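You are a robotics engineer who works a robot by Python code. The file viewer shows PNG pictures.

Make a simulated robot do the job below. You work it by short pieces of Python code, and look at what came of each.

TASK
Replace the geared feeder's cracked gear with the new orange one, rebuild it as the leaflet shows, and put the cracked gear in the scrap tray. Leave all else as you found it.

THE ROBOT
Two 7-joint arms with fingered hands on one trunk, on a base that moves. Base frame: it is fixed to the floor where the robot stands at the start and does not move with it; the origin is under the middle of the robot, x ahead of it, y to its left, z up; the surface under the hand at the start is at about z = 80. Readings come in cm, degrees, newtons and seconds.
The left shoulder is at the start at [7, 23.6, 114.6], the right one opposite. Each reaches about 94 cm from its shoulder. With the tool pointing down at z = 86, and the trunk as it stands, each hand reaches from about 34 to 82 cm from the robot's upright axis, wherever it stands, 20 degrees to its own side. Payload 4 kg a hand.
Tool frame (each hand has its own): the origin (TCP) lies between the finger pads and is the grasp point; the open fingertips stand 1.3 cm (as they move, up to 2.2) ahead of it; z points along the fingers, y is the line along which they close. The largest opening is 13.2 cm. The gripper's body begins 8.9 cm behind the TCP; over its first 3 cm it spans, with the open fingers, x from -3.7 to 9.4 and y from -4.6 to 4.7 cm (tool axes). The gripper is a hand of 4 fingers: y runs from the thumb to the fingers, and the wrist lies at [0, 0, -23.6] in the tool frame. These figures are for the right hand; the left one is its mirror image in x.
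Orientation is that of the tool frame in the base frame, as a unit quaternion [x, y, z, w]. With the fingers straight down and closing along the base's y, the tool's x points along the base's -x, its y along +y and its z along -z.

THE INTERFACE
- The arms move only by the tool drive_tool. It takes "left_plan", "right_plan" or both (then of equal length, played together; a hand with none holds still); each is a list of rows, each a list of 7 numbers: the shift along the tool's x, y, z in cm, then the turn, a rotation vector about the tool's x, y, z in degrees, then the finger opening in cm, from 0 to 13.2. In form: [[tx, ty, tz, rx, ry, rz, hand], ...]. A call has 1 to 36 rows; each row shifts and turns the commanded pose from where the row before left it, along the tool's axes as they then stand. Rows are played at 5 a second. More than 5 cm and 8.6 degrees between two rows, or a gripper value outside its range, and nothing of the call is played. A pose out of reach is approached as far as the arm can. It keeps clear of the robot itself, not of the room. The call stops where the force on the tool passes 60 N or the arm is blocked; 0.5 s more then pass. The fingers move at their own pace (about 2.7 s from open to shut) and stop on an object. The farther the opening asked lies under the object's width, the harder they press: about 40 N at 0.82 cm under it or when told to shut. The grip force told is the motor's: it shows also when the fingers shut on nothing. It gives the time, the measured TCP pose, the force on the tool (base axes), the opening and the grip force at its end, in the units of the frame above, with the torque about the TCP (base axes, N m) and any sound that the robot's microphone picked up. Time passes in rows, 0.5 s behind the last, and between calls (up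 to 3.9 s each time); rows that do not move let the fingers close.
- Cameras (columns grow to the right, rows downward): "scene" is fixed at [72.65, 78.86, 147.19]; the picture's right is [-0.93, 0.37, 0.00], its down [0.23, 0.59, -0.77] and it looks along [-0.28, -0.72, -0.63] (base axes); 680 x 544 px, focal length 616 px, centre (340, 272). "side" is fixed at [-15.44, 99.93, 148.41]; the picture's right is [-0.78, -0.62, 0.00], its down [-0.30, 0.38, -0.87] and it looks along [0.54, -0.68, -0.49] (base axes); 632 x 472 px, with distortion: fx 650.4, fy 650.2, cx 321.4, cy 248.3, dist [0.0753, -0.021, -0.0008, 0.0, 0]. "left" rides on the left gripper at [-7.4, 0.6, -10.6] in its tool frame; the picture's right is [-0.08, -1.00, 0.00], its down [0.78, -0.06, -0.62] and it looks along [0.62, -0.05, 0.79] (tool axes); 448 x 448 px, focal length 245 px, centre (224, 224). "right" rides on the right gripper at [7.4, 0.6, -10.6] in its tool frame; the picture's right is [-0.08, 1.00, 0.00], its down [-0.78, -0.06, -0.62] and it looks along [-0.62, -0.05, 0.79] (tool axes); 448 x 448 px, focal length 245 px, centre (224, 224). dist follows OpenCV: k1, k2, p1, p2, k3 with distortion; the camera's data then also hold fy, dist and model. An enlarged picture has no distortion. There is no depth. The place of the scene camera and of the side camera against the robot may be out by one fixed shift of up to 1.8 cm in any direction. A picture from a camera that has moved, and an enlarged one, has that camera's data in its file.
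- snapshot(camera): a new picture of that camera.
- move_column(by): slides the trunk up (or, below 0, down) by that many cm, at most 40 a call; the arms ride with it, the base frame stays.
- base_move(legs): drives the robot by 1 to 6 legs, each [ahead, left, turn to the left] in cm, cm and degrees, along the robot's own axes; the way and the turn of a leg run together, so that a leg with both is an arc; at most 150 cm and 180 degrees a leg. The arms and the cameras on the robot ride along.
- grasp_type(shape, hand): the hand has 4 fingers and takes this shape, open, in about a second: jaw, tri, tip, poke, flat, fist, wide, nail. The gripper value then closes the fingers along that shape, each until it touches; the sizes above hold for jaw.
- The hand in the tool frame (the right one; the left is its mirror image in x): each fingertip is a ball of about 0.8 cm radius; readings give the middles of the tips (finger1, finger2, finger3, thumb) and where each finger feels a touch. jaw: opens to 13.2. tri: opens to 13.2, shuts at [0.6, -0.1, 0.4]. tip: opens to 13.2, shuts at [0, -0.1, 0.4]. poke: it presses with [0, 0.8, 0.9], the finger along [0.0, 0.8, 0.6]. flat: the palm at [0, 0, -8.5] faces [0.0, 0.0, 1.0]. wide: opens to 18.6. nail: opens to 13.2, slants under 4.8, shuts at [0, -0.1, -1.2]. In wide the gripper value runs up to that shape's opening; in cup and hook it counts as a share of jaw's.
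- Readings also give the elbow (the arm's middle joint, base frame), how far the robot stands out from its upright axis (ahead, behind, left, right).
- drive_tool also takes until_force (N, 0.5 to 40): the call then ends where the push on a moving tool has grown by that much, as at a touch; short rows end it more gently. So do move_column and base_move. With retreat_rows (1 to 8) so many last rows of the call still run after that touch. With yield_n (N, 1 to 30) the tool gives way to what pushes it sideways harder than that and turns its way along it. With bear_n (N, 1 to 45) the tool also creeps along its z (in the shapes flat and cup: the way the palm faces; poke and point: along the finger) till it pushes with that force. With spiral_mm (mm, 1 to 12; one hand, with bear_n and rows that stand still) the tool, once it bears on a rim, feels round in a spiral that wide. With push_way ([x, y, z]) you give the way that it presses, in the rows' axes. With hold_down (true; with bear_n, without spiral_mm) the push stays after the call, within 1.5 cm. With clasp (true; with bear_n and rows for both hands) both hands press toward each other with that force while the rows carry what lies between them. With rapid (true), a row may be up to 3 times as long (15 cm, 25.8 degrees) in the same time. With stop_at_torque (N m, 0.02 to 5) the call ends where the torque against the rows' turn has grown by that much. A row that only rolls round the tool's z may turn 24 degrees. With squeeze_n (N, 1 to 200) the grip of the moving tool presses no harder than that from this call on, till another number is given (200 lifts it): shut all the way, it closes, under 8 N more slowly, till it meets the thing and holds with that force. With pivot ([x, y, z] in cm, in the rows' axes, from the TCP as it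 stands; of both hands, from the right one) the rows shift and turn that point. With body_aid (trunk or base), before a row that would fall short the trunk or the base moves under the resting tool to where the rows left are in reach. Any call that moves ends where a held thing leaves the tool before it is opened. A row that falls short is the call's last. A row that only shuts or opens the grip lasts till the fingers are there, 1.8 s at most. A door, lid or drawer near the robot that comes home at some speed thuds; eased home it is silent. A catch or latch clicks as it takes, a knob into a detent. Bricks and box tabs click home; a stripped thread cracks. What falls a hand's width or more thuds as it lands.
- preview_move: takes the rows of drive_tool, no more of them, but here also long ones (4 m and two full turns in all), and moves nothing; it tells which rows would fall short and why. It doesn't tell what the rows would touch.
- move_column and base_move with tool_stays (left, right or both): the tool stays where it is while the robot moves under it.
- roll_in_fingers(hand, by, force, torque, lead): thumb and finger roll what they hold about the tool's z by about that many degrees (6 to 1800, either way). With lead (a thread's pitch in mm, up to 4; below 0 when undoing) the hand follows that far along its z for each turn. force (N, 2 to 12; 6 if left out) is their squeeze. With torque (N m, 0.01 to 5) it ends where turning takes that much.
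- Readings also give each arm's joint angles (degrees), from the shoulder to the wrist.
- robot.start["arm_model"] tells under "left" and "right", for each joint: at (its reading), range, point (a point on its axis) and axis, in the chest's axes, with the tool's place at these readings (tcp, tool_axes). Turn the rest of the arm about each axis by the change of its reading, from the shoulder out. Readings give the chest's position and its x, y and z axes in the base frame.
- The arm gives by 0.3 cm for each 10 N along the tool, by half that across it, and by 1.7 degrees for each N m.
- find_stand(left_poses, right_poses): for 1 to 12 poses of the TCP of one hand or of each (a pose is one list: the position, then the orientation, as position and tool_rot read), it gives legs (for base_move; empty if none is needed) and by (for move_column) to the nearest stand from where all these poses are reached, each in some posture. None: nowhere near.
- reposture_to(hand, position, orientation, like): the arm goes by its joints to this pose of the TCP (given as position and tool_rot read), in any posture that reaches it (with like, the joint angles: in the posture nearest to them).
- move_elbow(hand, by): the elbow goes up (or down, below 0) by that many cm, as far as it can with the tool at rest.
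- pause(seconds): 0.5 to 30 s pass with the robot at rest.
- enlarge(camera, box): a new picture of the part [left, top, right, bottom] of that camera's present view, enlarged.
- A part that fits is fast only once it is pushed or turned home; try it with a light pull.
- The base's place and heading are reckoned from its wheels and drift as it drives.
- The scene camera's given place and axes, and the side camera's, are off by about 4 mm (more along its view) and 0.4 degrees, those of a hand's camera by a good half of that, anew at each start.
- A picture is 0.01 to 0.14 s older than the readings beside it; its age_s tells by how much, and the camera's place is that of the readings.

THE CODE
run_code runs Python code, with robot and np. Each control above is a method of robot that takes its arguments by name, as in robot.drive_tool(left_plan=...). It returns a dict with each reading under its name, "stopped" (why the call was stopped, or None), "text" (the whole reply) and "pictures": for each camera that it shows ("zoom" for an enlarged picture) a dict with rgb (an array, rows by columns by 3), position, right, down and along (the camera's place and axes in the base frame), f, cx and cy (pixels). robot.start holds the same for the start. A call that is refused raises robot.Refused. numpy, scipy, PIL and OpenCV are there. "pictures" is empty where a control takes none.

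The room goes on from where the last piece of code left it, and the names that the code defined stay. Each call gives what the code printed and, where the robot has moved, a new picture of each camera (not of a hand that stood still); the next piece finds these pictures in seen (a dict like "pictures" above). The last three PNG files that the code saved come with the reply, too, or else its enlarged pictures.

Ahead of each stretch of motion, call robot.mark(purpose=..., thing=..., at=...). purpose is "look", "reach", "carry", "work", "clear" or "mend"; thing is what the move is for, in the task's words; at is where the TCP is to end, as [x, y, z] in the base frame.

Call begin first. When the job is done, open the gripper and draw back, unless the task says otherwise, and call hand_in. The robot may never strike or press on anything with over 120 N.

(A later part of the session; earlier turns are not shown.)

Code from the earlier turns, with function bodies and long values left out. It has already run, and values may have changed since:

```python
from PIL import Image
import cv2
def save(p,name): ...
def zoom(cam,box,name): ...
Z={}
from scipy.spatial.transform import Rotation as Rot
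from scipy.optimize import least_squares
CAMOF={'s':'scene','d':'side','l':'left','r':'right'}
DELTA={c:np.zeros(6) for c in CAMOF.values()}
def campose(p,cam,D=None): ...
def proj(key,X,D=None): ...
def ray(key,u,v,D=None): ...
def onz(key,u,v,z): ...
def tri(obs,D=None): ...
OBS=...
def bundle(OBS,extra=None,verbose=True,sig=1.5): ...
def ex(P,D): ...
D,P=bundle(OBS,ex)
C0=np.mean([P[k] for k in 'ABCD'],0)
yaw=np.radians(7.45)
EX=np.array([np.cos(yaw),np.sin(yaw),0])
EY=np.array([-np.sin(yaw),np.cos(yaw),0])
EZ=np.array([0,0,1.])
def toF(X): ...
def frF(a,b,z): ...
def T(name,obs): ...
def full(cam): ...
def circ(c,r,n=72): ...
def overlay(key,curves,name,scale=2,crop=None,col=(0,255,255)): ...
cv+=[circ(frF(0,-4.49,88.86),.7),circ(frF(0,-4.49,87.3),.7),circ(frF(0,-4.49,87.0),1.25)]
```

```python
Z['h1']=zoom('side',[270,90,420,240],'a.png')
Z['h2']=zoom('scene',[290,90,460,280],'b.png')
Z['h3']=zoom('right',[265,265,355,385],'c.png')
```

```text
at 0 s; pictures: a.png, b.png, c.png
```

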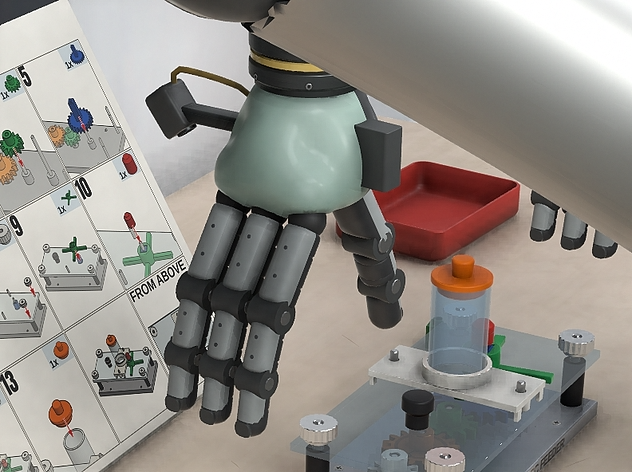

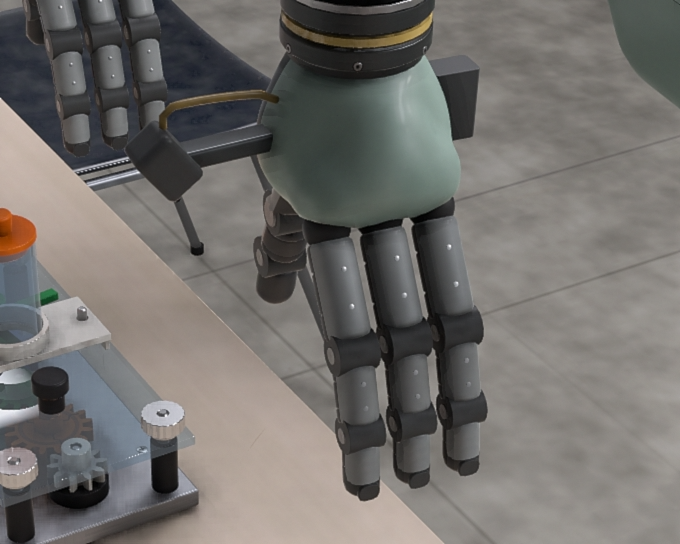

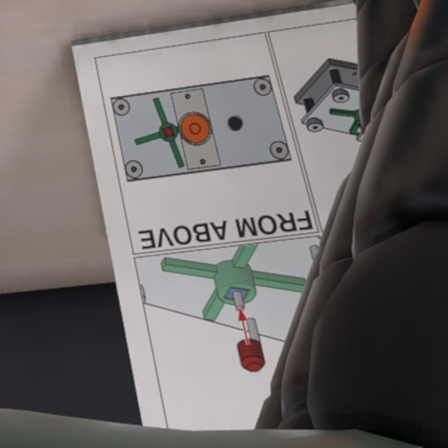

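```python
R0=np.diag([-1.,1,-1])
def RY(psi): return Rot.from_euler('z',psi,degrees=True).as_matrix()@R0
PSI=7.45
LAST=dict(robot.start)
def meas(h,r=None):
    r=r or LAST
    return np.array(r[h+'_position'],float),Rot.from_quat(r[h+'_tool_rot']).as_matrix()
CMD={h:[*meas(h),13.2] for h in('left','right')}
def yawof(R): return np.degrees(np.arctan2(-R[0,1],R[1,1]))
def tiltof(R): return np.degrees(np.arcsin(R[:2,2]))
def rounded(pts,rad):
    pts=[np.asarray(p,float) for p in pts]; out=[pts[0]]; idx=[0]
    for i in range(1,len(pts)-1):
        a,b,c=pts[i-1],pts[i],pts[i+1]; la,lc=np.linalg.norm(b-a),np.linalg.norm(c-b)
        r=rad[i-1] if np.ndim(rad) else rad
        ra=min(r,la*(.5 if i>1 else .95)); rc=min(r,lc*(.5 if i<len(pts)-2 else .95))
        p0=b+(a-b)/la*ra; p2=b+(c-b)/lc*rc
        for t in np.linspace(0,1,21):
            out.append((1-t)**2*p0+2*t*(1-t)*b+t*t*p2)
            if abs(t-.5)<1e-9: idx.append(len(out)-1)
    out.append(pts[-1]); idx.append(len(out)-1)
    out=np.array(out); s=np.concatenate([[0],np.cumsum(np.linalg.norm(np.diff(out,axis=0),axis=1))])
    return out,s,s[idx]
def plan(h,pts,R=None,op=None,rad=4,vmax=3.8,acc=.9,v0=.5,v1=.4,rspan=(0,1),ospan=(0,1),wmax=7.5,slow0=None,slow1=None):
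    """poses per row along a rounded polyline; speeds in cm per row. slow0/slow1=(length,speed) at the ends"""
    p0,Ra,o0=CMD[h]; R=Ra if R is None else R; op=o0 if op is None else op
    path,s,sk=rounded([p0]+list(pts),rad); L=max(s[-1],1e-6)
    rv=Rot.from_matrix(Ra.T@R).as_rotvec(); ang=np.degrees(np.linalg.norm(rv))
    g=np.linspace(0,L,600); sm=lambda x:(lambda t:t*t*(3-2*t))(np.clip(x,0,1))
    fr=lambda x:0.5*sm((x/L-rspan[0])/(rspan[1]-rspan[0]))+0.5*np.clip((x/L-rspan[0])/(rspan[1]-rspan[0]),0,1)
    v=np.full_like(g,vmax); dr=np.gradient(fr(g),g)*ang
    v=np.minimum(v,wmax/np.maximum(dr,1e-6))
    if slow0: v[g<=slow0[0]]=np.minimum(v[g<=slow0[0]],slow0[1])
    if slow1: v[g>=L-slow1[0]]=np.minimum(v[g>=L-slow1[0]],slow1[1])
    v[0]=min(v[0],v0); v[-1]=min(v[-1],v1); ds=g[1]-g[0]
    for i in range(1,len(g)): v[i]=min(v[i],np.sqrt(v[i-1]**2+2*acc*ds))
    for i in range(len(g)-2,-1,-1): v[i]=min(v[i],np.sqrt(v[i+1]**2+2*acc*ds))
    t=np.concatenate([[0],np.cumsum(ds*2/(v[1:]+v[:-1]))]); n=max(1,int(np.ceil(t[-1])))
    ss=np.interp(np.arange(1,n+1)*t[-1]/n,t,g); out=[]
    for x in ss:
        p=np.array([np.interp(x,s,path[:,k]) for k in range(3)])
        f=np.clip((x/L-ospan[0])/(ospan[1]-ospan[0]),0,1)
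        out.append([p,Ra@Rot.from_rotvec(rv*fr(x)).as_matrix(),o0+(op-o0)*f])
    return out
def rows_of(h,poses,start=None):
    p,R,_=start or CMD[h]; rows=[]
    for q,Q,o in poses:
        rows.append([*map(float,R.T@(q-p)),*map(float,Rot.from_matrix(R.T@Q).as_rotvec(degrees=True)),float(o)]); p,R=q,Q
    return rows
LOG=[]
def show(r,hs):
    print('t',r.get('t'),'stopped:',r['stopped'])
    for h in hs:
        p,R=meas(h,r)
        print(' ',h,'pos',p,'F',toF(p),'yaw %.1f'%yawof(R),'tilt',tiltof(R),'| cmd err',p-CMD[h][0],'| force',r[h+'_contact_force'],'tq',r[h+'_ft_torque'],'open',r[h+'_opening'],'grip',r[h+'_finger_force'])
        print('    tips',r[h+'_fingertips'],'joints',r[h+'_joint angles'])
    known=('t:','left_position','left_tool_rot','left_contact_force:','left_ft','left_opening','left_finger_force','left_shape','left_fingertips','left_joint','left_elbow','right_position','right_tool_rot','right_contact_force:','right_ft','right_opening','right_finger_force','right_shape','right_fingertips','right_joint','right_elbow','trunk travel','robot x','stands out','chest')
    for l in r['text'].splitlines():
        if l.strip() and not l.strip().startswith(known): print('    >',l)
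def take(r,hs,quiet=False):
    LAST.update({k:v for k,v in r.items()}); LOG.append({k:v for k,v in r.items() if k!='pictures'})
    if not quiet: show(r,hs)
    return r
def sync(h):
    p,R=meas(h); CMD[h][0]=p; CMD[h][1]=R
def run(left=None,right=None,quiet=False,**kw):
    pl={h:list(x) for h,x in(('left',left),('right',right)) if x is not None}
    n=max(len(x) for x in pl.values())
    for h in pl: pl[h]+= [pl[h][-1]]*(n-len(pl[h]))
    k=int(np.ceil(n/36)); cuts=[round(i*n/k) for i in range(k+1)]
    for a,b in zip(cuts[:-1],cuts[1:]):
        r=robot.drive_tool(**{h+'_plan':rows_of(h,pl[h][a:b]) for h in pl},**kw)
        for h in pl: CMD[h]=[pl[h][b-1][0].copy(),pl[h][b-1][1].copy(),pl[h][b-1][2]]
        take(r,list(pl),quiet)
        if r['stopped'] or 'bear_n' in kw or 'yield_n' in kw:
            for h in pl: sync(h)
        if r['stopped']: break
    return r
def still(h,n=1,op=None): return [[CMD[h][0].copy(),CMD[h][1].copy(),CMD[h][2] if op is None else op] for _ in range(n)]
def prev(h,targets):
    r=robot.preview_move(**{h+'_plan':rows_of(h,[[np.asarray(p,float),R,5.] for p,R in targets])}); return r['text']
print(prev('right',[(frF(0,-.5,99),RY(PSI)),(frF(0,-.5,92),RY(PSI)),(frF(6,-45,99),RY(PSI)),(frF(6,-45,85.5),RY(PSI)),(frF(6,-45,95),RY(PSI)),(frF(0,-.5,95),RY(PSI+90)),(frF(0,-.5,86.5),RY(PSI+90)),(frF(-5,-39,92),RY(PSI+90)),(frF(-5,-39,81.4),RY(PSI+90)),(frF(4.6,-10.7,90),RY(PSI+90)),(frF(4.6,-10.7,86),RY(PSI+90)),(frF(-4.6,-18,81),RY(PSI+90))]))
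print(prev('left',[(frF(-4.6,10.7,92),RY(PSI+90)),(frF(-4.6,10.7,86.5),RY(PSI+90)),(frF(4.6,10.7,86.5),RY(PSI+90)),(frF(0,4.8,84.5),RY(PSI+90)),(frF(0,20,81.3),RY(PSI+90)),([44.86,40.42,82],RY(PSI+90))]))
print(prev('left',[(frF(-4.6,10.7,92),RY(PSI)),(frF(-4.6,10.7,86.5),RY(PSI)),(frF(4.6,10.7,86.5),RY(PSI)),(frF(0,4.8,84.5),RY(PSI)),(frF(0,20,81.3),RY(PSI)),([44.86,40.42,82],RY(PSI))]))
T('tray corner',[('s4',322,230),('h1',520,183)])
T('tray corner2',[('s4',275,114),('h1',424,161)])
```

```text
right hand would fall short: row 3, 4, 5 (row 3: joint 3, 5 at its end (1 is at the shoulder); short by 3.4 cm and 0.0 degrees; another posture of the arm reaches the last pose; with body_aid the robot looks for a place from which the rows are in reach)
right fingertips at the last pose, as now bent (base frame): [[43.2, -30.6, 80.7], [43.0, -28.3, 80.7], [42.7, -26.0, 80.7], [57.7, -26.4, 80.8]]
every row is in reach
left fingertips at the last pose, as now bent (base frame): [[37.2, 41.7, 81.6], [37.5, 39.4, 81.6], [37.8, 37.1, 81.6], [52.3, 41.3, 81.7]]
every row is in reach
left fingertips at the last pose, as now bent (base frame): [[46.1, 48.0, 81.6], [43.8, 47.7, 81.6], [41.6, 47.4, 81.6], [45.8, 32.8, 81.7]]
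Traceback (most recent call last):
  File "code12", line 86, in <module>
    T('tray corner',[('s4',322,230),('h1',520,183)])
    ~^^^^^^^^^^^^^^^^^^^^^^^^^^^^^^^^^^^^^^^^^^^^^^^
  File "code9", line 10, in T
    X=tri(obs); print(name,toF(X),X,[np.round(proj(k,X)-[u,v],1) for k,u,v in obs]); return X
  File "code8", line 28, in tri
    t,d=ray(k,u,v,D); M=np.eye(3)-np.outer(d,d); A+=M;b+=M@t
        ~~~^^^^^^^^^
  File "code8", line 21, in ray
    p=Z[key]; R,t=campose(p,CAMOF[key[0]],D)
                            ~~~~~^^^^^^^^
KeyError: 'h'
at 0 s; pictures: scene, side
```

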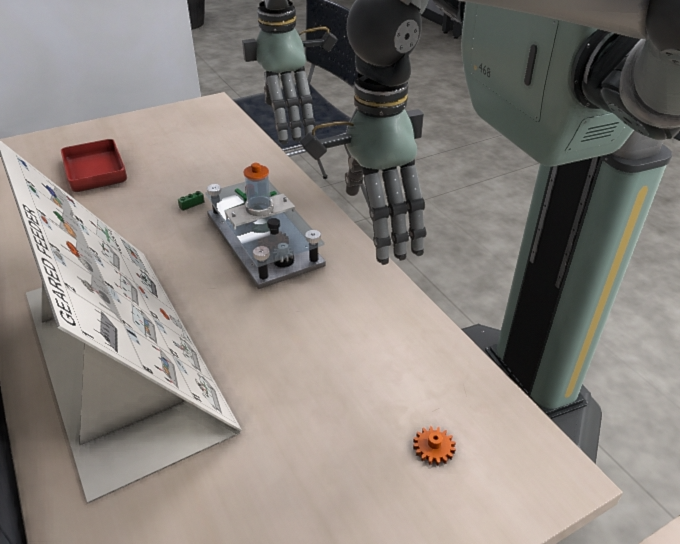

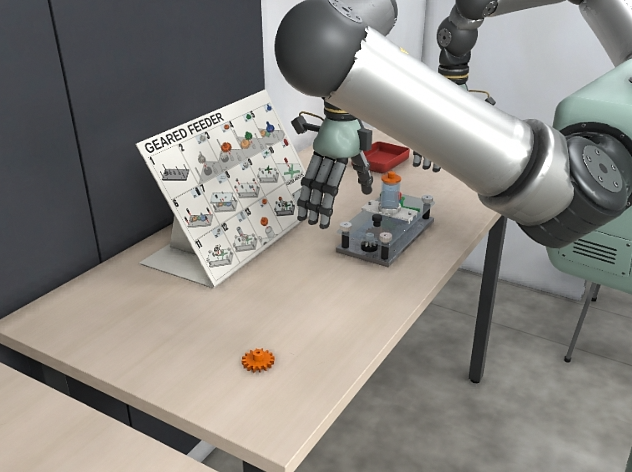

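```python
Z['dh1']=Z['h1']
T('tray corner',[('s4',322,230),('dh1',461,200)])
T('tray corner',[('s4',322,230),('dh1',520,183)])
T('tray corner2',[('s4',275,114),('dh1',520,183)])
T('tray corner3',[('s4',80,152),('dh1',424,161)])
def pv(h,t):
    s=prev(h,t); return s.split('\n')[0][:170]
for a,b,z,ps in [(6,-28,86,0),(6,-28,95,0),(0,-36,86,0),(0,-36,95,0),(0,-44,86,0),(-8,-44,86,0),(-8,-44,95,0),(4,-36,86,0),(4,-36,95,0),(-5,-39,81.4,90),(-5,-39,92,90),(4,-31,81.5,90),(-8,-50,86,0),(-8,-50,95,0)]:
    print(a,b,z,ps,frF(a,b,z),pv('right',[(frF(0,-.5,99),RY(PSI+ps)),(frF(a,b,z),RY(PSI+ps))]))
```

```text
tray corner [ 15.67 -32.68  84.13] [ 72.29 -39.32  84.13] [array([ -3.3, -30.5]), array([-7.8, 17.6])]
tray corner [ 14.34 -40.13  81.92] [ 71.93 -46.87  81.92] [array([ -4.1, -59.4]), array([-16.9,  34.4])]
tray corner2 [ 15.18 -45.34  83.26] [ 73.44 -51.94  83.26] [array([-0. , -0.1]), array([-0. ,  0.1])]
tray corner3 [ 25.65 -47.23  82.74] [ 84.06 -52.45  82.74] [array([-0.2, -1.4]), array([-0.3,  0.8])]
6 -28 86 0 [ 62.09 -35.93  86.  ] every row is in reach
6 -28 95 0 [ 62.09 -35.93  95.  ] every row is in reach
0 -36 86 0 [ 57.18 -44.64  86.  ] every row is in reach
0 -36 95 0 [ 57.18 -44.64  95.  ] every row is in reach
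0 -44 86 0 [ 58.21 -52.57  86.  ] every row is in reach
-8 -44 86 0 [ 50.28 -53.61  86.  ] every row is in reach
-8 -44 95 0 [ 50.28 -53.61  95.  ] every row is in reach
4 -36 86 0 [ 61.14 -44.12  86.  ] every row is in reach
4 -36 95 0 [ 61.14 -44.12  95.  ] every row is in reach
-5 -39 81.4 90 [ 52.61 -48.26  81.4 ] every row is in reach
-5 -39 92 90 [ 52.61 -48.26  92.  ] every row is in reach
4 -31 81.5 90 [ 60.5  -39.17  81.5 ] every row is in reach
-8 -50 86 0 [ 51.06 -59.56  86.  ] every row is in reach
-8 -50 95 0 [ 51.06 -59.56  95.  ] every row is in reach
at 0 s; pictures: scene, side
```

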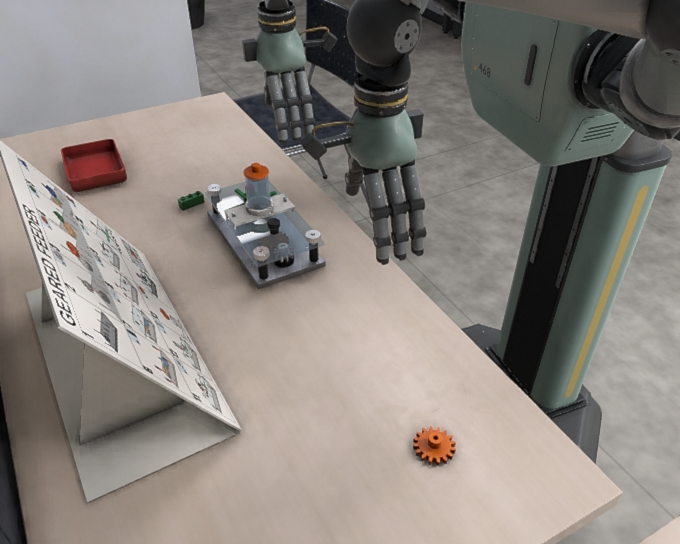

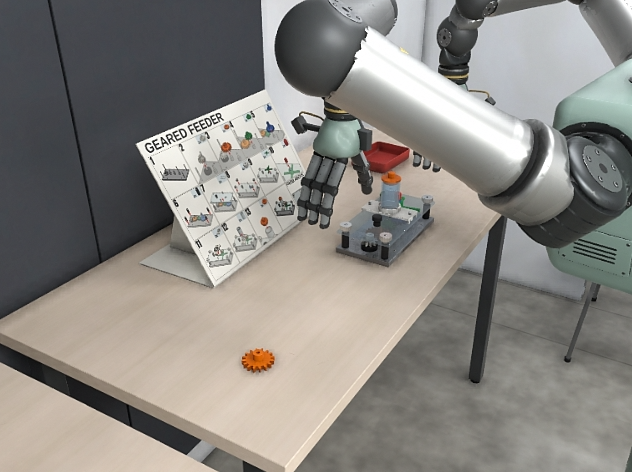

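```python
TUBE=(-.03,-.52)
tgt=frF(*TUBE,92.4)
robot.mark(purpose='reach',thing="the feeder's tube with its lid",at=tgt.tolist())
pl=plan('right',[frF(*TUBE,99),tgt],RY(PSI),6.6,rad=3.5,rspan=(0,.6),ospan=(0,.8))
print(len(pl))
r=run(right=pl)
Z['r_t']=zoom('right',[112,90,336,314],'a.png')
Z['s_t']=zoom('scene',[180,100,350,270],'b.png')
```

```text
8
t 2.9 stopped: None
  right pos [52.67 -9.36 92.61] F [ 0.1  -0.43 92.61] yaw 7.3 tilt [ 0.13 -0.22] | cmd err [0.12 0.11 0.21] | force [-0.8, 0.4, 0.2] tq [-0.02, 0.02, 0.02] open 6.44 grip 0.1
    tips [[2.24, 3.97, 0.49], [-0.04, 4.01, 0.58], [-2.39, 3.91, 0.47], [-0.09, -4.23, 0.36]] joints [124.2, 18.7, -121.4, 101.2, -65.0, 27.8, 72.4]
    > right joints allow a turn about the tool's z of: [100.0, -250.0]
at 3 s; pictures: scene, right, side, a.png, b.png
```

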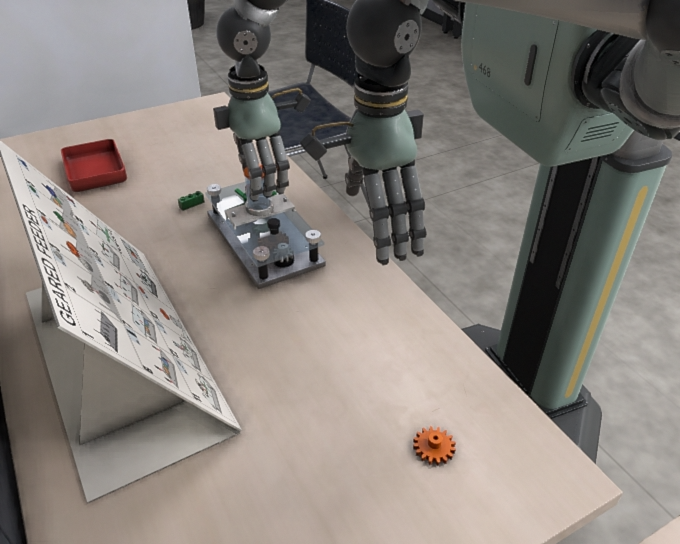

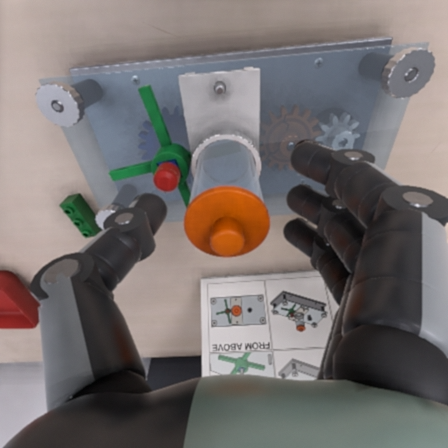

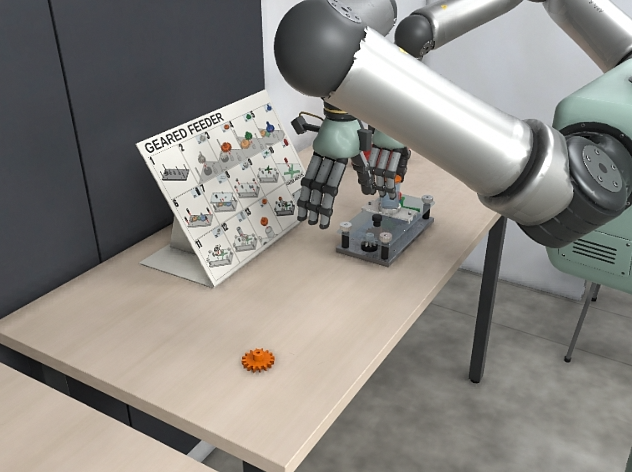

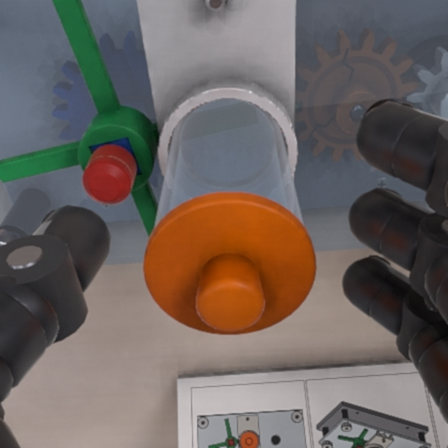

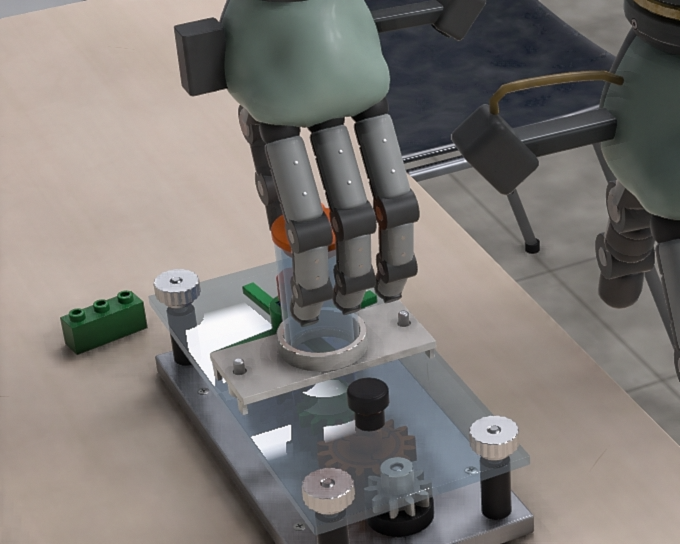

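```python
for p,r_ in ((robot.start['pictures']['right'],robot.start),(seen['right'],LAST),(Z['r_t'],LAST)):
    t,R=meas('right',r_); print(R.T@(np.array(p['position'])-t),R.T@p['right'],R.T@p['along'],p['position'])
print(LAST['text'])
Z['r4']=zoom('right',[20,55,150,185],'a.png')
Z['r5']=zoom('right',[305,25,448,168],'b.png')
Z['r6']=zoom('right',[150,60,290,200],'c.png')
for k,n in [('r4','D'),('r4','scNR'),('r5','A'),('r5','scNL'),('r5','pinion'),('r6','pinN'),('r_t','lid')]: print(k,n,proj(k,P[n]))
```

```text
[  7.17   0.63 -10.66] [-0.08  1.    0.  ] [-0.62 -0.05  0.79] [ 37.89 -17.18 109.25]
[  7.26   0.57 -10.47] [-0.08  1.    0.  ] [-0.61 -0.05  0.79] [ 45.37  -9.68 103.06]
[  7.26   0.57 -10.47] [-0.08  1.    0.  ] [-0.61 -0.05  0.79] [ 45.37  -9.68 103.06]
t: 2.9
left_position: [44.36, 19.58, 101.15]
left_tool_rot: [0.0, 1.0, -0.002, -0.001]
left_contact_force: [-0.4, 0.3, 0.2]
left_ft_torque: [0.0, 0.02, -0.01]
left_opening: 13.17
left_finger_force: 0.1
left_shape: jaw
left_fingertips: [[-2.35, 7.4, 0.46], [0.0, 7.47, 0.54], [2.24, 7.44, 0.42], [-0.08, -7.56, 0.38]]
left_joint angles: [131.8, 41.1, -108.7, 119.4, -83.6, 31.5, -105.1]
left_elbow: [28.65, 44.13, 132.49]
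right_position: [52.67, -9.36, 92.61]
right_tool_rot: [-0.064, 0.998, -0.002, 0.001]
right_contact_force: [-0.8, 0.4, 0.2]
right_ft_torque: [-0.02, 0.02, 0.02]
right_opening: 6.44
right_finger_force: 0.1
right_shape: jaw
right_fingertips: [[2.24, 3.97, 0.49], [-0.04, 4.01, 0.58], [-2.39, 3.91, 0.47], [-0.09, -4.23, 0.36]]
right_joint angles: [124.2, 18.7, -121.4, 101.2, -65.0, 27.8, 72.4]
right_elbow: [35.97, -32.27, 132.25]
right joints allow a turn about the tool's z of: [100.0, -250.0]
trunk travel left (down, up): [-62.5, 31.5]
robot x, y, heading: [-0.29, -0.08, -0.1]
stands out: [57.3, 28.8, 51.7, 39.5]
chest position: [0.44, 0.2, 114.54]
chest axes: [[1.0, 0.0, -0.0035], [0.0, 1.0, -0.0004], [0.0035, 0.0004, 1.0]]
r4 D [128.49 173.59]
r4 scNR [397.63  82.25]
r5 A [331.6  148.15]
r5 scNL [ 39.46 113.68]
r5 pinion [127.23 367.26]
r6 pinN [219.7   88.69]
r_t lid [221.53 298.36]
at 3 s; pictures: a.png, b.png, c.png
```

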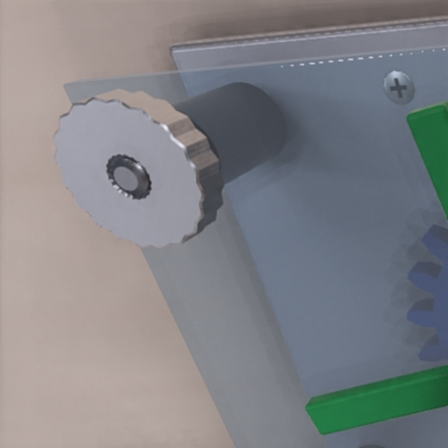

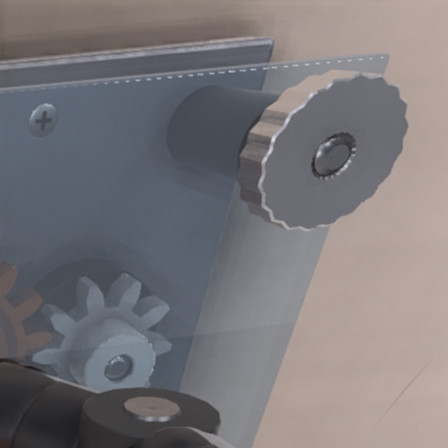

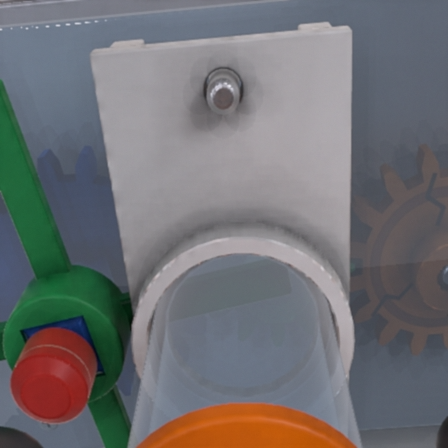

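```python
OBS['D'].append(('r4',125,178)); OBS['scNR'].append(('r4',399,87)); OBS['A'].append(('r5',336,156)); OBS['scNL'].append(('r5',43,120)); OBS['pinN'].append(('r6',224,98)); OBS['lid'].append(('r_t',230,299))
OBS.pop('pinion')
D,P=bundle(OBS,ex); DELTA.update(D)
C0=np.mean([P[k] for k in 'ABCD'],0); C0[2]=0; print(C0)
for k in P: print(k,toF(P[k]))
Z['rr']=seen['right']
t,R=meas('right')
def sphere_outline(key,c,r):
    _,t=campose(Z[key],CAMOF[key[0]]); d=c-t; L=np.linalg.norm(d); d=d/L
    a=np.cross(d,[0.3,0.2,1]); a/=np.linalg.norm(a); b=np.cross(d,a); th=np.linspace(0,2*np.pi,60)
    return c-d*r*r/L+r*np.sqrt(1-r*r/L/L)*(np.outer(np.cos(th),a)+np.outer(np.sin(th),b))
overlay('r_t',[sphere_outline('r_t',t+R@np.array(x),.8) for x in LAST['right_fingertips']],'a.png')
overlay('s_t',[sphere_outline('s_t',t+R@np.array(x),.8) for x in LAST['right_fingertips']],'b.png',scale=3,crop=(230,180,450,400))
```

```text
shift [ 0.15 -0.13 -1.08] cost 16.40534248040889
scene [ 0.07  0.07  0.62 -0.28  0.15  0.03] [0.23 0.22 0.29 0.16 0.15 0.12]
side [-0.16 -0.12 -0.18  0.3  -0.04 -0.03] [0.23 0.23 0.33 0.12 0.13 0.13]
left [-0.18 -0.1  -0.1   0.05 -0.11 -0.07] [0.12 0.13 0.15 0.14 0.13 0.12]
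right [-0.06 -0.04 -0.28 -0.13  0.14  0.08] [0.13 0.13 0.15 0.11 0.11 0.11]
A [46.61  1.26 86.6 ] sd [0.12 0.12 0.16] [('s2', (0.1, -0.8)), ('d1', (-0.6, -0.0)), ('l1', (-0.5, -0.5)), ('r3', (1.5, 2.0)), ('r5', (-1.7, -2.5))]
B [55.74  2.41 86.6 ] sd [0.14 0.14 0.17] [('s2', (0.1, -0.1)), ('d1', (-0.2, -0.1))]
C [ 58.5  -18.83  86.61] sd [0.15 0.16 0.17] [('s1', (-0.2, 0.8)), ('d2', (0.3, 0.3)), ('r1', (-0.8, -0.2))]
D [ 49.44 -20.07  86.6 ] sd [0.14 0.16 0.17] [('d2', (1.3, 0.1)), ('d1', (1.4, -0.7)), ('r1', (-1.9, 1.9)), ('r4', (3.0, 0.3))]
pinN [47.87 -9.88 87.23] sd [0.13 0.13 0.17] [('s1', (-0.7, 0.5)), ('d1', (-0.6, -0.7)), ('d2', (-0.7, -0.8)), ('r2', (0.3, 0.3)), ('r6', (-0.3, -2.8))]
pinF [57.38 -8.65 87.23] sd [0.14 0.15 0.17] [('s1', (-0.2, 0.1)), ('d1', (0.3, 0.8)), ('d2', (-0.1, -0.3))]
lid [52.57 -9.29 95.05] sd [0.14 0.14 0.16] [('s1', (0.9, 0.1)), ('d2', (-0.3, 0.7)), ('r_t', (-1.1, 1.9))]
knob [51.85 -3.4  87.38] sd [0.13 0.14 0.17] [('s1', (0.3, -0.0)), ('s2', (-0.1, 1.1)), ('d1', (-0.0, -0.6)), ('d2', (0.6, -0.6))]
newg [44.92 40.63 81.99] sd [0.14 0.17 0.17] [('l2', (-0.4, 0.0)), ('s3', (-0.2, -0.0)), ('d3', (0.3, 0.2))]
scNL [46.71 -2.61 81.29] sd [0.13 0.13 0.18] [('s2', (0.1, -0.0)), ('d1', (-1.2, -0.0)), ('r5', (-1.0, -1.3))]
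scFL [56.62 -1.35 81.29] sd [0.14 0.14 0.18] [('s2', (-0.0, -1.0)), ('d1', (-0.6, 0.4)), ('d2', (-0.1, 0.6))]
scFR [ 58.44 -15.21  81.29] sd [0.15 0.16 0.18] [('s1', (0.1, -0.5)), ('r1', (0.8, 0.7))]
scNR [ 48.53 -16.5   81.29] sd [0.14 0.15 0.18] [('d1', (0.0, 0.8)), ('d2', (-0.0, -0.1)), ('r1', (-0.8, 1.5)), ('r4', (0.3, -0.7))]
[52.57 -8.81  0.  ]
A [-4.6  10.75 86.6 ]
B [ 4.59 10.72 86.6 ]
C [  4.58 -10.7   86.61]
D [ -4.57 -10.76  86.6 ]
pinN [-4.8  -0.46 87.23]
pinF [ 4.79 -0.47 87.23]
lid [-0.06 -0.48 95.05]
knob [-0.01  5.45 87.38]
newg [-1.17 50.02 81.99]
scNL [-5.    6.91 81.29]
scFL [ 4.99  6.87 81.29]
scFR [ 4.99 -7.11 81.29]
scNR [-5.01 -7.11 81.29]
at 3 s; pictures: a.png, b.png
```

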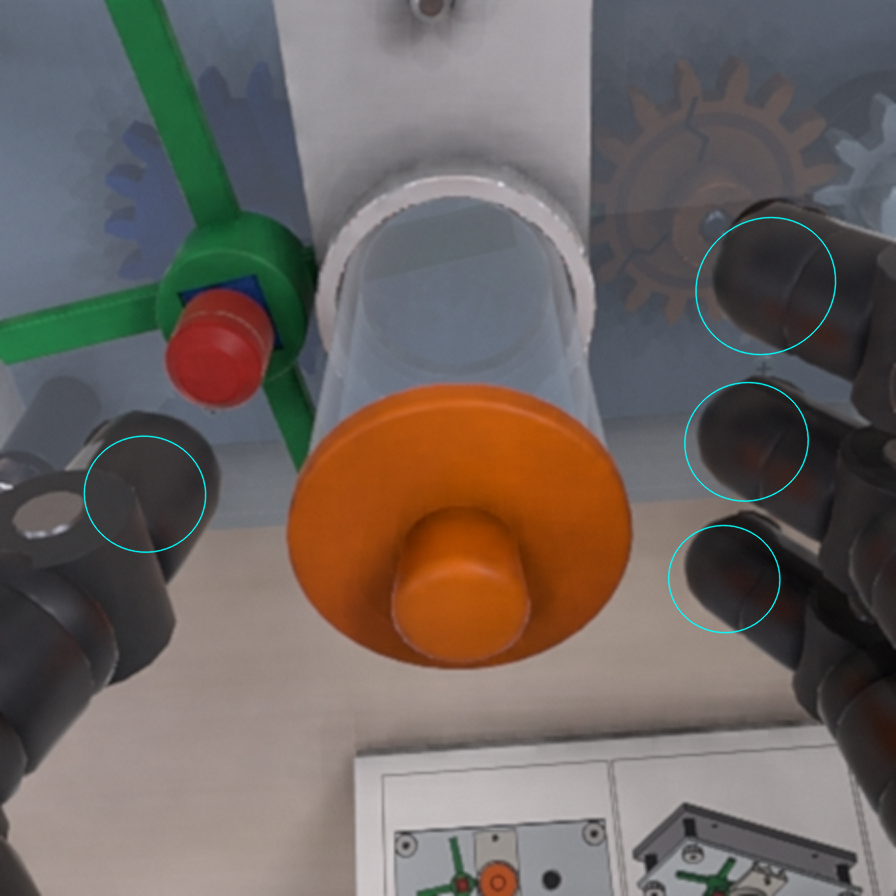

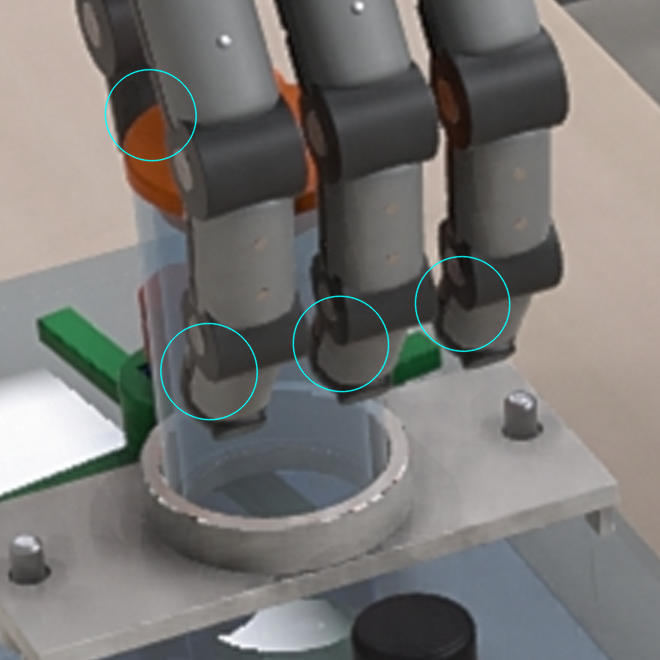

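```python
CAMT={'left':[],'right':[]}
def camt(h,p=None,r_=None):
    p=p or seen[h]; t,R=meas(h,r_); v=R.T@(np.array(p['position'])-t); CAMT[h].append(v); return v
camt('right',robot.start['pictures']['right'],robot.start); camt('left',robot.start['pictures']['left'],robot.start); camt('right')
r=run(right=still('right',1,2.5),squeeze_n=12)
print(r['pictures'].keys())
GR={}
GR['tube']=[CMD['right'][0].copy(),CMD['right'][1].copy(),LAST['right_fingertips']]
Z['r_t2']=zoom('right',[112,90,336,314],'a.png')
```

```text
t 4.3 stopped: None
  right pos [52.62 -9.22 92.53] F [-0.   -0.42 92.53] yaw 7.3 tilt [ 0.13 -0.22] | cmd err [0.07 0.25 0.13] | force [-0.1, -0.3, 1.0] tq [0.02, -0.03, 0.0] open 3.14 grip 11.4
    tips [[2.37, 1.85, 0.35], [-0.01, 2.76, 0.61], [-2.33, 1.85, 0.41], [-0.04, -2.38, 0.35]] joints [124.3, 18.7, -121.3, 101.2, -65.0, 27.8, 72.5]
    > left_mean force: [-0.19, -0.03, -0.21]
    > right_mean force: [-0.09, -0.34, 0.27]
    > right_touch: [-, [-0.11, 2.26, 0.63], [-1.75, 1.57, 0.43], [-0.18, -1.73, 0.37]]
    > right joints allow a turn about the tool's z of: [100.0, -250.0]
dict_keys([])
at 4 s; pictures: scene, right, side, a.png
```

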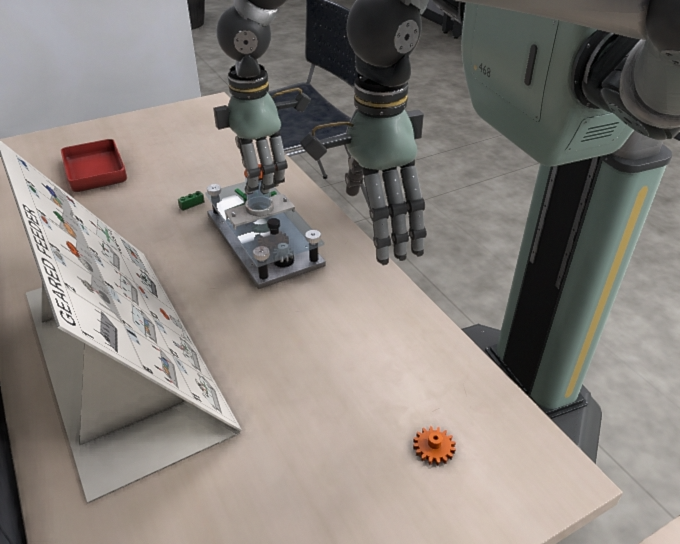

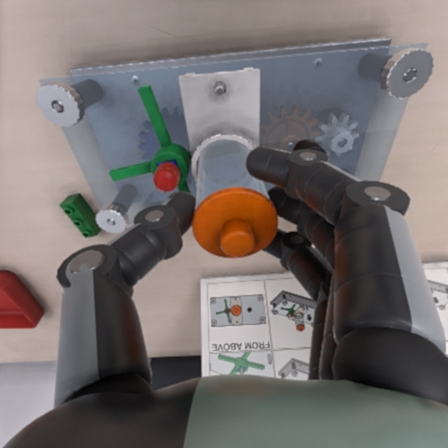

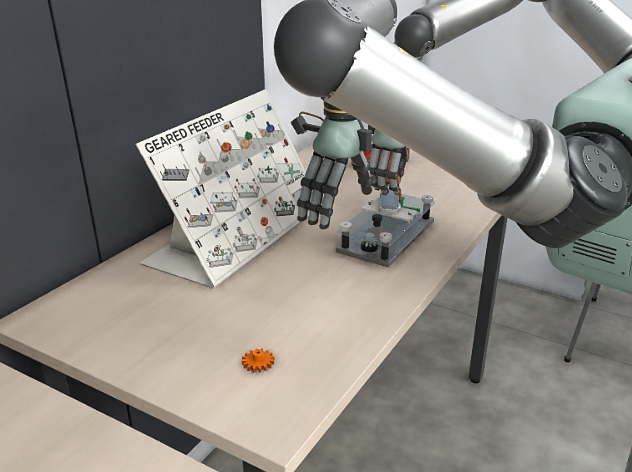

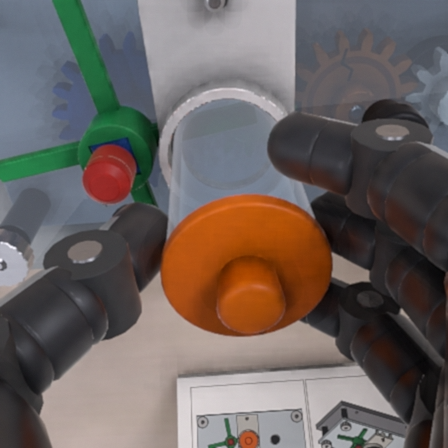

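```python
camt('right')
SP={'tube':(6,-32)}
p0=CMD['right'][0]
robot.mark(purpose='carry',thing="the feeder's tube with its lid",at=frF(*SP['tube'],86.0).tolist())
pl=plan('right',[p0+[0,0,6],frF(*SP['tube'],96),frF(*SP['tube'],86.9)],rad=[2.5,6],slow0=(1.2,.6))
print(len(pl))
r=run(right=pl)
def down(h,d,step=.12,f=2.5,**kw):
    p,R,o=CMD[h]; n=int(np.ceil(d/step))
    return run(**{h:[[p-[0,0,d*(i+1)/n],R,o] for i in range(n)]},until_force=f,**kw)
if not r['stopped']: r=down('right',1.6,.15,2.0)
Z['s_x']=zoom('scene',[110,90,280,226],'a.png')
```

```text
17
t 8.9 stopped: None
  right pos [ 62.66 -39.69  87.08] F [  6.   -31.93  87.08] yaw 7.2 tilt [ 0.12 -0.11] | cmd err [-0.01  0.07  0.18] | force [-0.5, 0.0, -0.7] tq [0.0, -0.02, -0.01] open 3.0 grip 11.9
    tips [[2.33, 1.64, 0.35], [-0.04, 2.74, 0.56], [-2.27, 1.76, 0.49], [-0.1, -2.5, 0.25]] joints [114.4, 38.3, -132.6, 69.7, -71.0, 26.7, 21.6]
    > right_touch: [-, [-0.1, 2.24, 0.61], [-1.61, 1.43, 0.44], [-0.08, -1.79, 0.31]]
    > right joints allow a turn about the tool's z of: [150.0, -200.0]
t 11.3 stopped: stopped in row 10 (right hand): the force on the tool changed by as much as was asked; the commanded pose now lies on the row's line, as far along as the tool got
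  right pos [ 62.69 -39.64  86.01] F [  6.04 -31.89  86.01] yaw 7.3 tilt [ 0.12 -0.11] | cmd err [0.02 0.12 0.71] | force [-0.2, -0.1, 0.9] tq [-0.01, 0.03, -0.01] open 3.0 grip 11.7
    tips [[2.33, 1.64, 0.35], [-0.04, 2.74, 0.56], [-2.33, 1.81, 0.3], [-0.1, -2.5, 0.25]] joints [113.2, 38.4, -132.2, 69.7, -70.2, 26.0, 21.9]
    > right_touch: [-, [-0.06, 2.18, 0.62], [-1.68, 1.46, 0.32], [-0.1, -1.81, 0.4]]
    > right joints allow a turn about the tool's z of: [150.0, -200.0]
    > stopped in row 10 (right hand): the force on the tool changed by as much as was asked; the commanded pose now lies on the row's line, as far along as the tool got
at 11 s; pictures: scene, right, side, a.png
```

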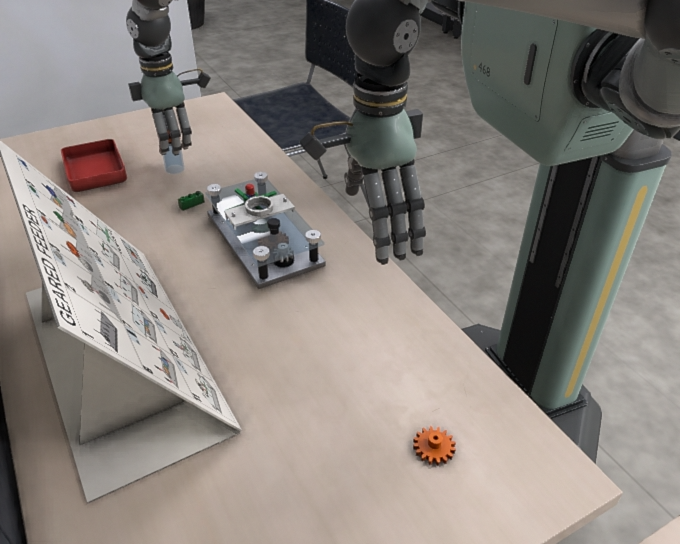

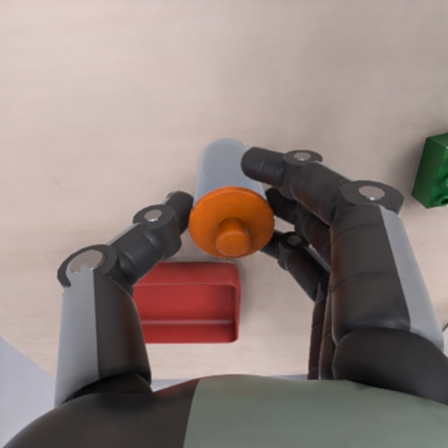

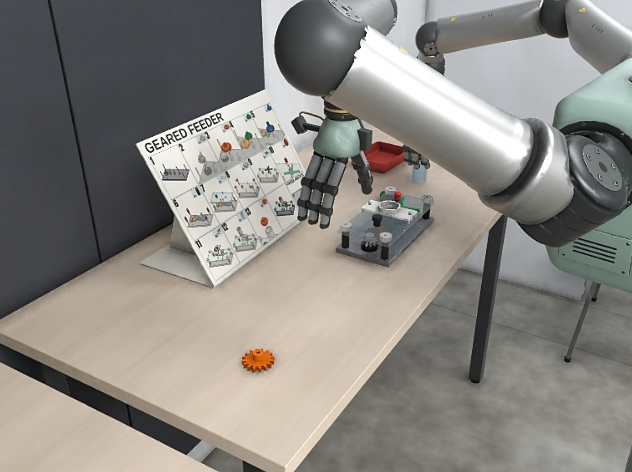

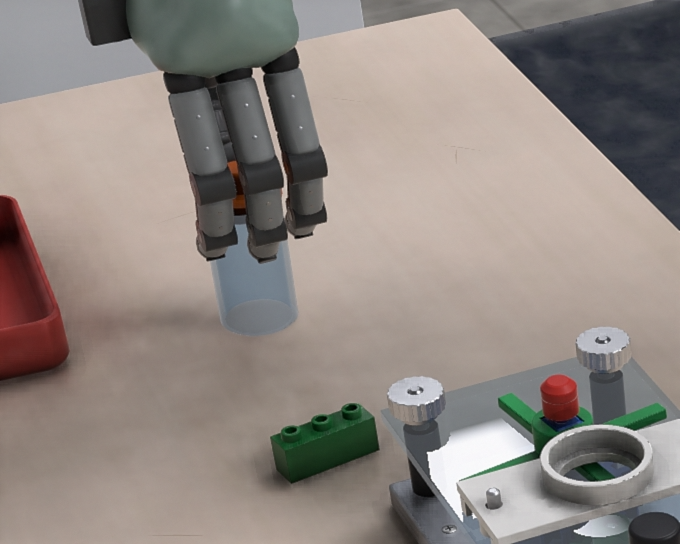

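```python
camt('right'); print(np.array(CAMT['right']))
print(seen['right']['position'],Z['r_t2']['position'],Z['r_t']['position'])
for i in range(3):
    s=robot.snapshot(camera='right'); print(s['pictures']['right']['position'],s.get('right_position'))
print([ (l['right_position'],l['chest position']) for l in LOG])
Z['s5']=zoom('scene',[200,160,313,250],'a.png')
Z['d5']=zoom('side',[345,170,450,249],'b.png')
```

```text
[[  7.17   0.63 -10.66]
 [  7.26   0.57 -10.47]
 [  7.25   0.43 -10.59]
 [  7.18   0.42 -10.61]]
[ 55.49 -40.12  96.61] [ 45.35  -9.68 103.11] [ 45.37  -9.68 103.06]
[ 55.49 -40.12  96.61] None
[ 55.49 -40.12  96.61] None
[ 55.49 -40.12  96.61] None
[([52.67, -9.36, 92.61], [0.44, 0.2, 114.54]), ([52.62, -9.22, 92.53], [0.44, 0.21, 114.54]), ([62.66, -39.69, 87.08], [0.45, 0.01, 114.63]), ([62.69, -39.64, 86.01], [0.44, 0.02, 114.63])]
at 11 s; pictures: a.png, b.png
```

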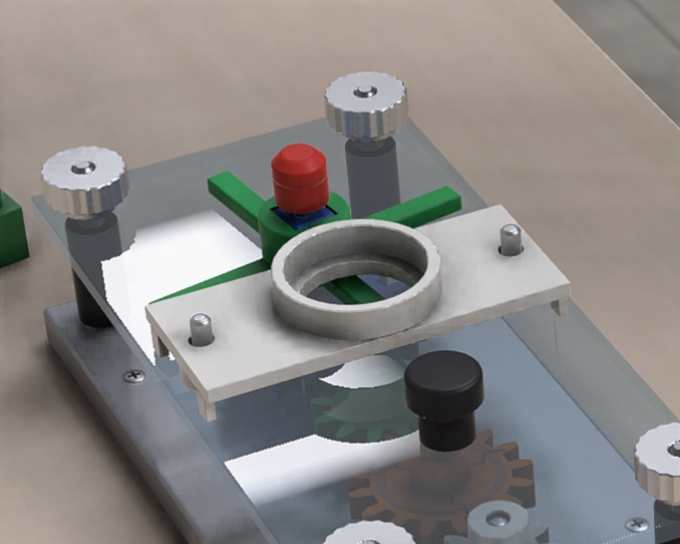

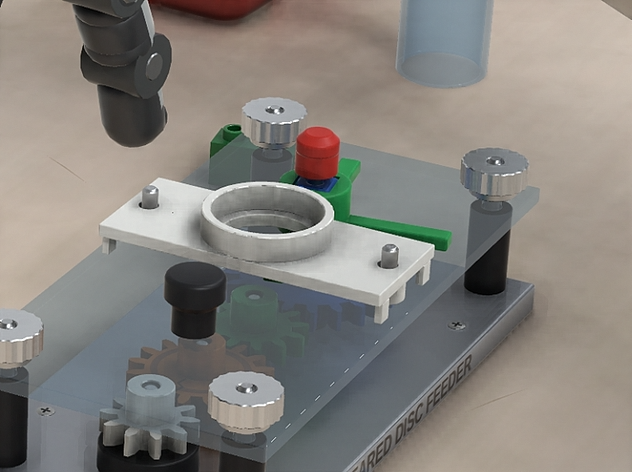

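```python
REL={'left':[],'right':[]}
def camRt(p):
    R=np.array([p['right'],p['down'],p['along']],float).T; u,_,vt=np.linalg.svd(R); return u@vt,np.array(p['position'],float)
def addrel(h,p,r_):
    t,R=meas(h,r_); Rc,tc=camRt(p); REL[h].append((R.T@(tc-t),R.T@Rc))
addrel('right',robot.start['pictures']['right'],robot.start); addrel('left',robot.start['pictures']['left'],robot.start)
addrel('right',Z['r_t'],LOG[0]); addrel('right',Z['r_t2'],LOG[1]); addrel('right',seen['right'],LOG[3])
def tcp_from(h,p):
    v=np.mean([x[0] for x in REL[h]],0); Rr=Rot.from_matrix([x[1] for x in REL[h]]).mean().as_matrix()
    Rc,tc=camRt(p); R=Rc@Rr.T; return tc-R@v,R
def est(h,add=True):
    p=robot.snapshot(camera=h)['pictures'][h]; Z[h[0]+'_now']=p
    if add: addrel(h,p,LAST)
    return tcp_from(h,p)
def sync(h):
    t,R=est(h); d=t-CMD[h][0]; CMD[h][0]=t; CMD[h][1]=R
    print('    est',h,t,'F',toF(t),'yaw %.2f'%yawof(R),'tilt',tiltof(R),'vs cmd',d)
t,R=tcp_from('right',Z['r_t2']); GR['tube'][:2]=[t,R]; print('tube grasp',t,toF(t))
t,R=tcp_from('right',seen['right']); CMD['right'][:2]=[t,R]; GR['tube_down']=[t,R]; print('tube down',t,toF(t),yawof(R),tiltof(R))
a1=T('arm near',[('s5',453,192),('d5',446,234)]); a2=T('arm right',[('s5',216,178),('d5',350,161)]); rc=T('red',[('s5',298,153),('d5',317,132)])
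for a in(a1,a2): v=toF(a)-toF(rc); print(np.degrees(np.arctan2(v[1],v[0])),np.hypot(*v[:2]))
robot.mark(purpose='clear',thing="the feeder's tube with its lid",at=(t+[0,0,6]).tolist())
r=run(right=still('right',1,6.2),quiet=True)
BR=(-.1,-.48)
tgt=frF(*BR,86.7)
robot.mark(purpose='reach',thing="the feeder's bridge",at=tgt.tolist())
pl=plan('right',[t+[0,0,9],frF(*BR,94.5),frF(*BR,86.7)],RY(PSI+90),13.2,rad=[3,4],rspan=(.14,.85),ospan=(.05,.6),slow1=(1.5,.8),wmax=8.3)
print(len(pl)); r=run(right=pl); sync('right')
Z['r_b']=zoom('right',[0,60,448,300],'a.png')
Z['s_b']=zoom('scene',[200,150,330,254],'b.png')
Z['d_b']=zoom('side',[345,170,450,249],'c.png')
```

```text
tube grasp [52.6  -9.32 92.54] [-0.04 -0.51 92.54]
tube down [ 62.72 -39.72  86.03] [  6.06 -31.97  86.03] 7.323532285060389 [ 0.03 -0.05]
arm near [-5.02 -5.19 85.84] [ 48.26 -14.6   85.84] [array([-0.1, -1.2]), array([-0.4,  0.9])]
arm right [ 0.86 -9.61 85.68] [ 54.66 -18.22  85.68] [array([-0.1, -0.9]), array([-0.3,  0.7])]
red [ 0.01 -4.4  89.09] [ 53.15 -13.17  89.09] [array([-0. , -0.5]), array([-0.1,  0.3])]
-171.1170422799558 5.089248241993514
-80.74191900848383 5.279315774635267
20
t 18.0 stopped: None
  right pos [52.23 -9.3  86.77] F [-0.4  -0.45 86.77] yaw 97.4 tilt [ 0.09 -0.08] | cmd err [-0.3  -0.    0.07] | force [-0.6, 0.0, 0.3] tq [-0.06, 0.04, 0.05] open 13.17 grip 0.0
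    tips [[2.31, 7.47, 0.47], [0.0, 7.47, 0.67], [-2.28, 7.4, 0.59], [0.06, -7.48, 0.37]] joints [118.1, 18.6, -122.8, 102.1, -61.9, 21.0, -16.4]
    > right joints allow a turn about the tool's z of: [190.0, -160.0]
    est right [52.27 -9.36 86.84] F [-0.36 -0.51 86.84] yaw 97.57 tilt [0.08 0.07] vs cmd [-0.26 -0.06  0.14]
at 18 s; pictures: scene, right, side, a.png, b.png, c.png
```

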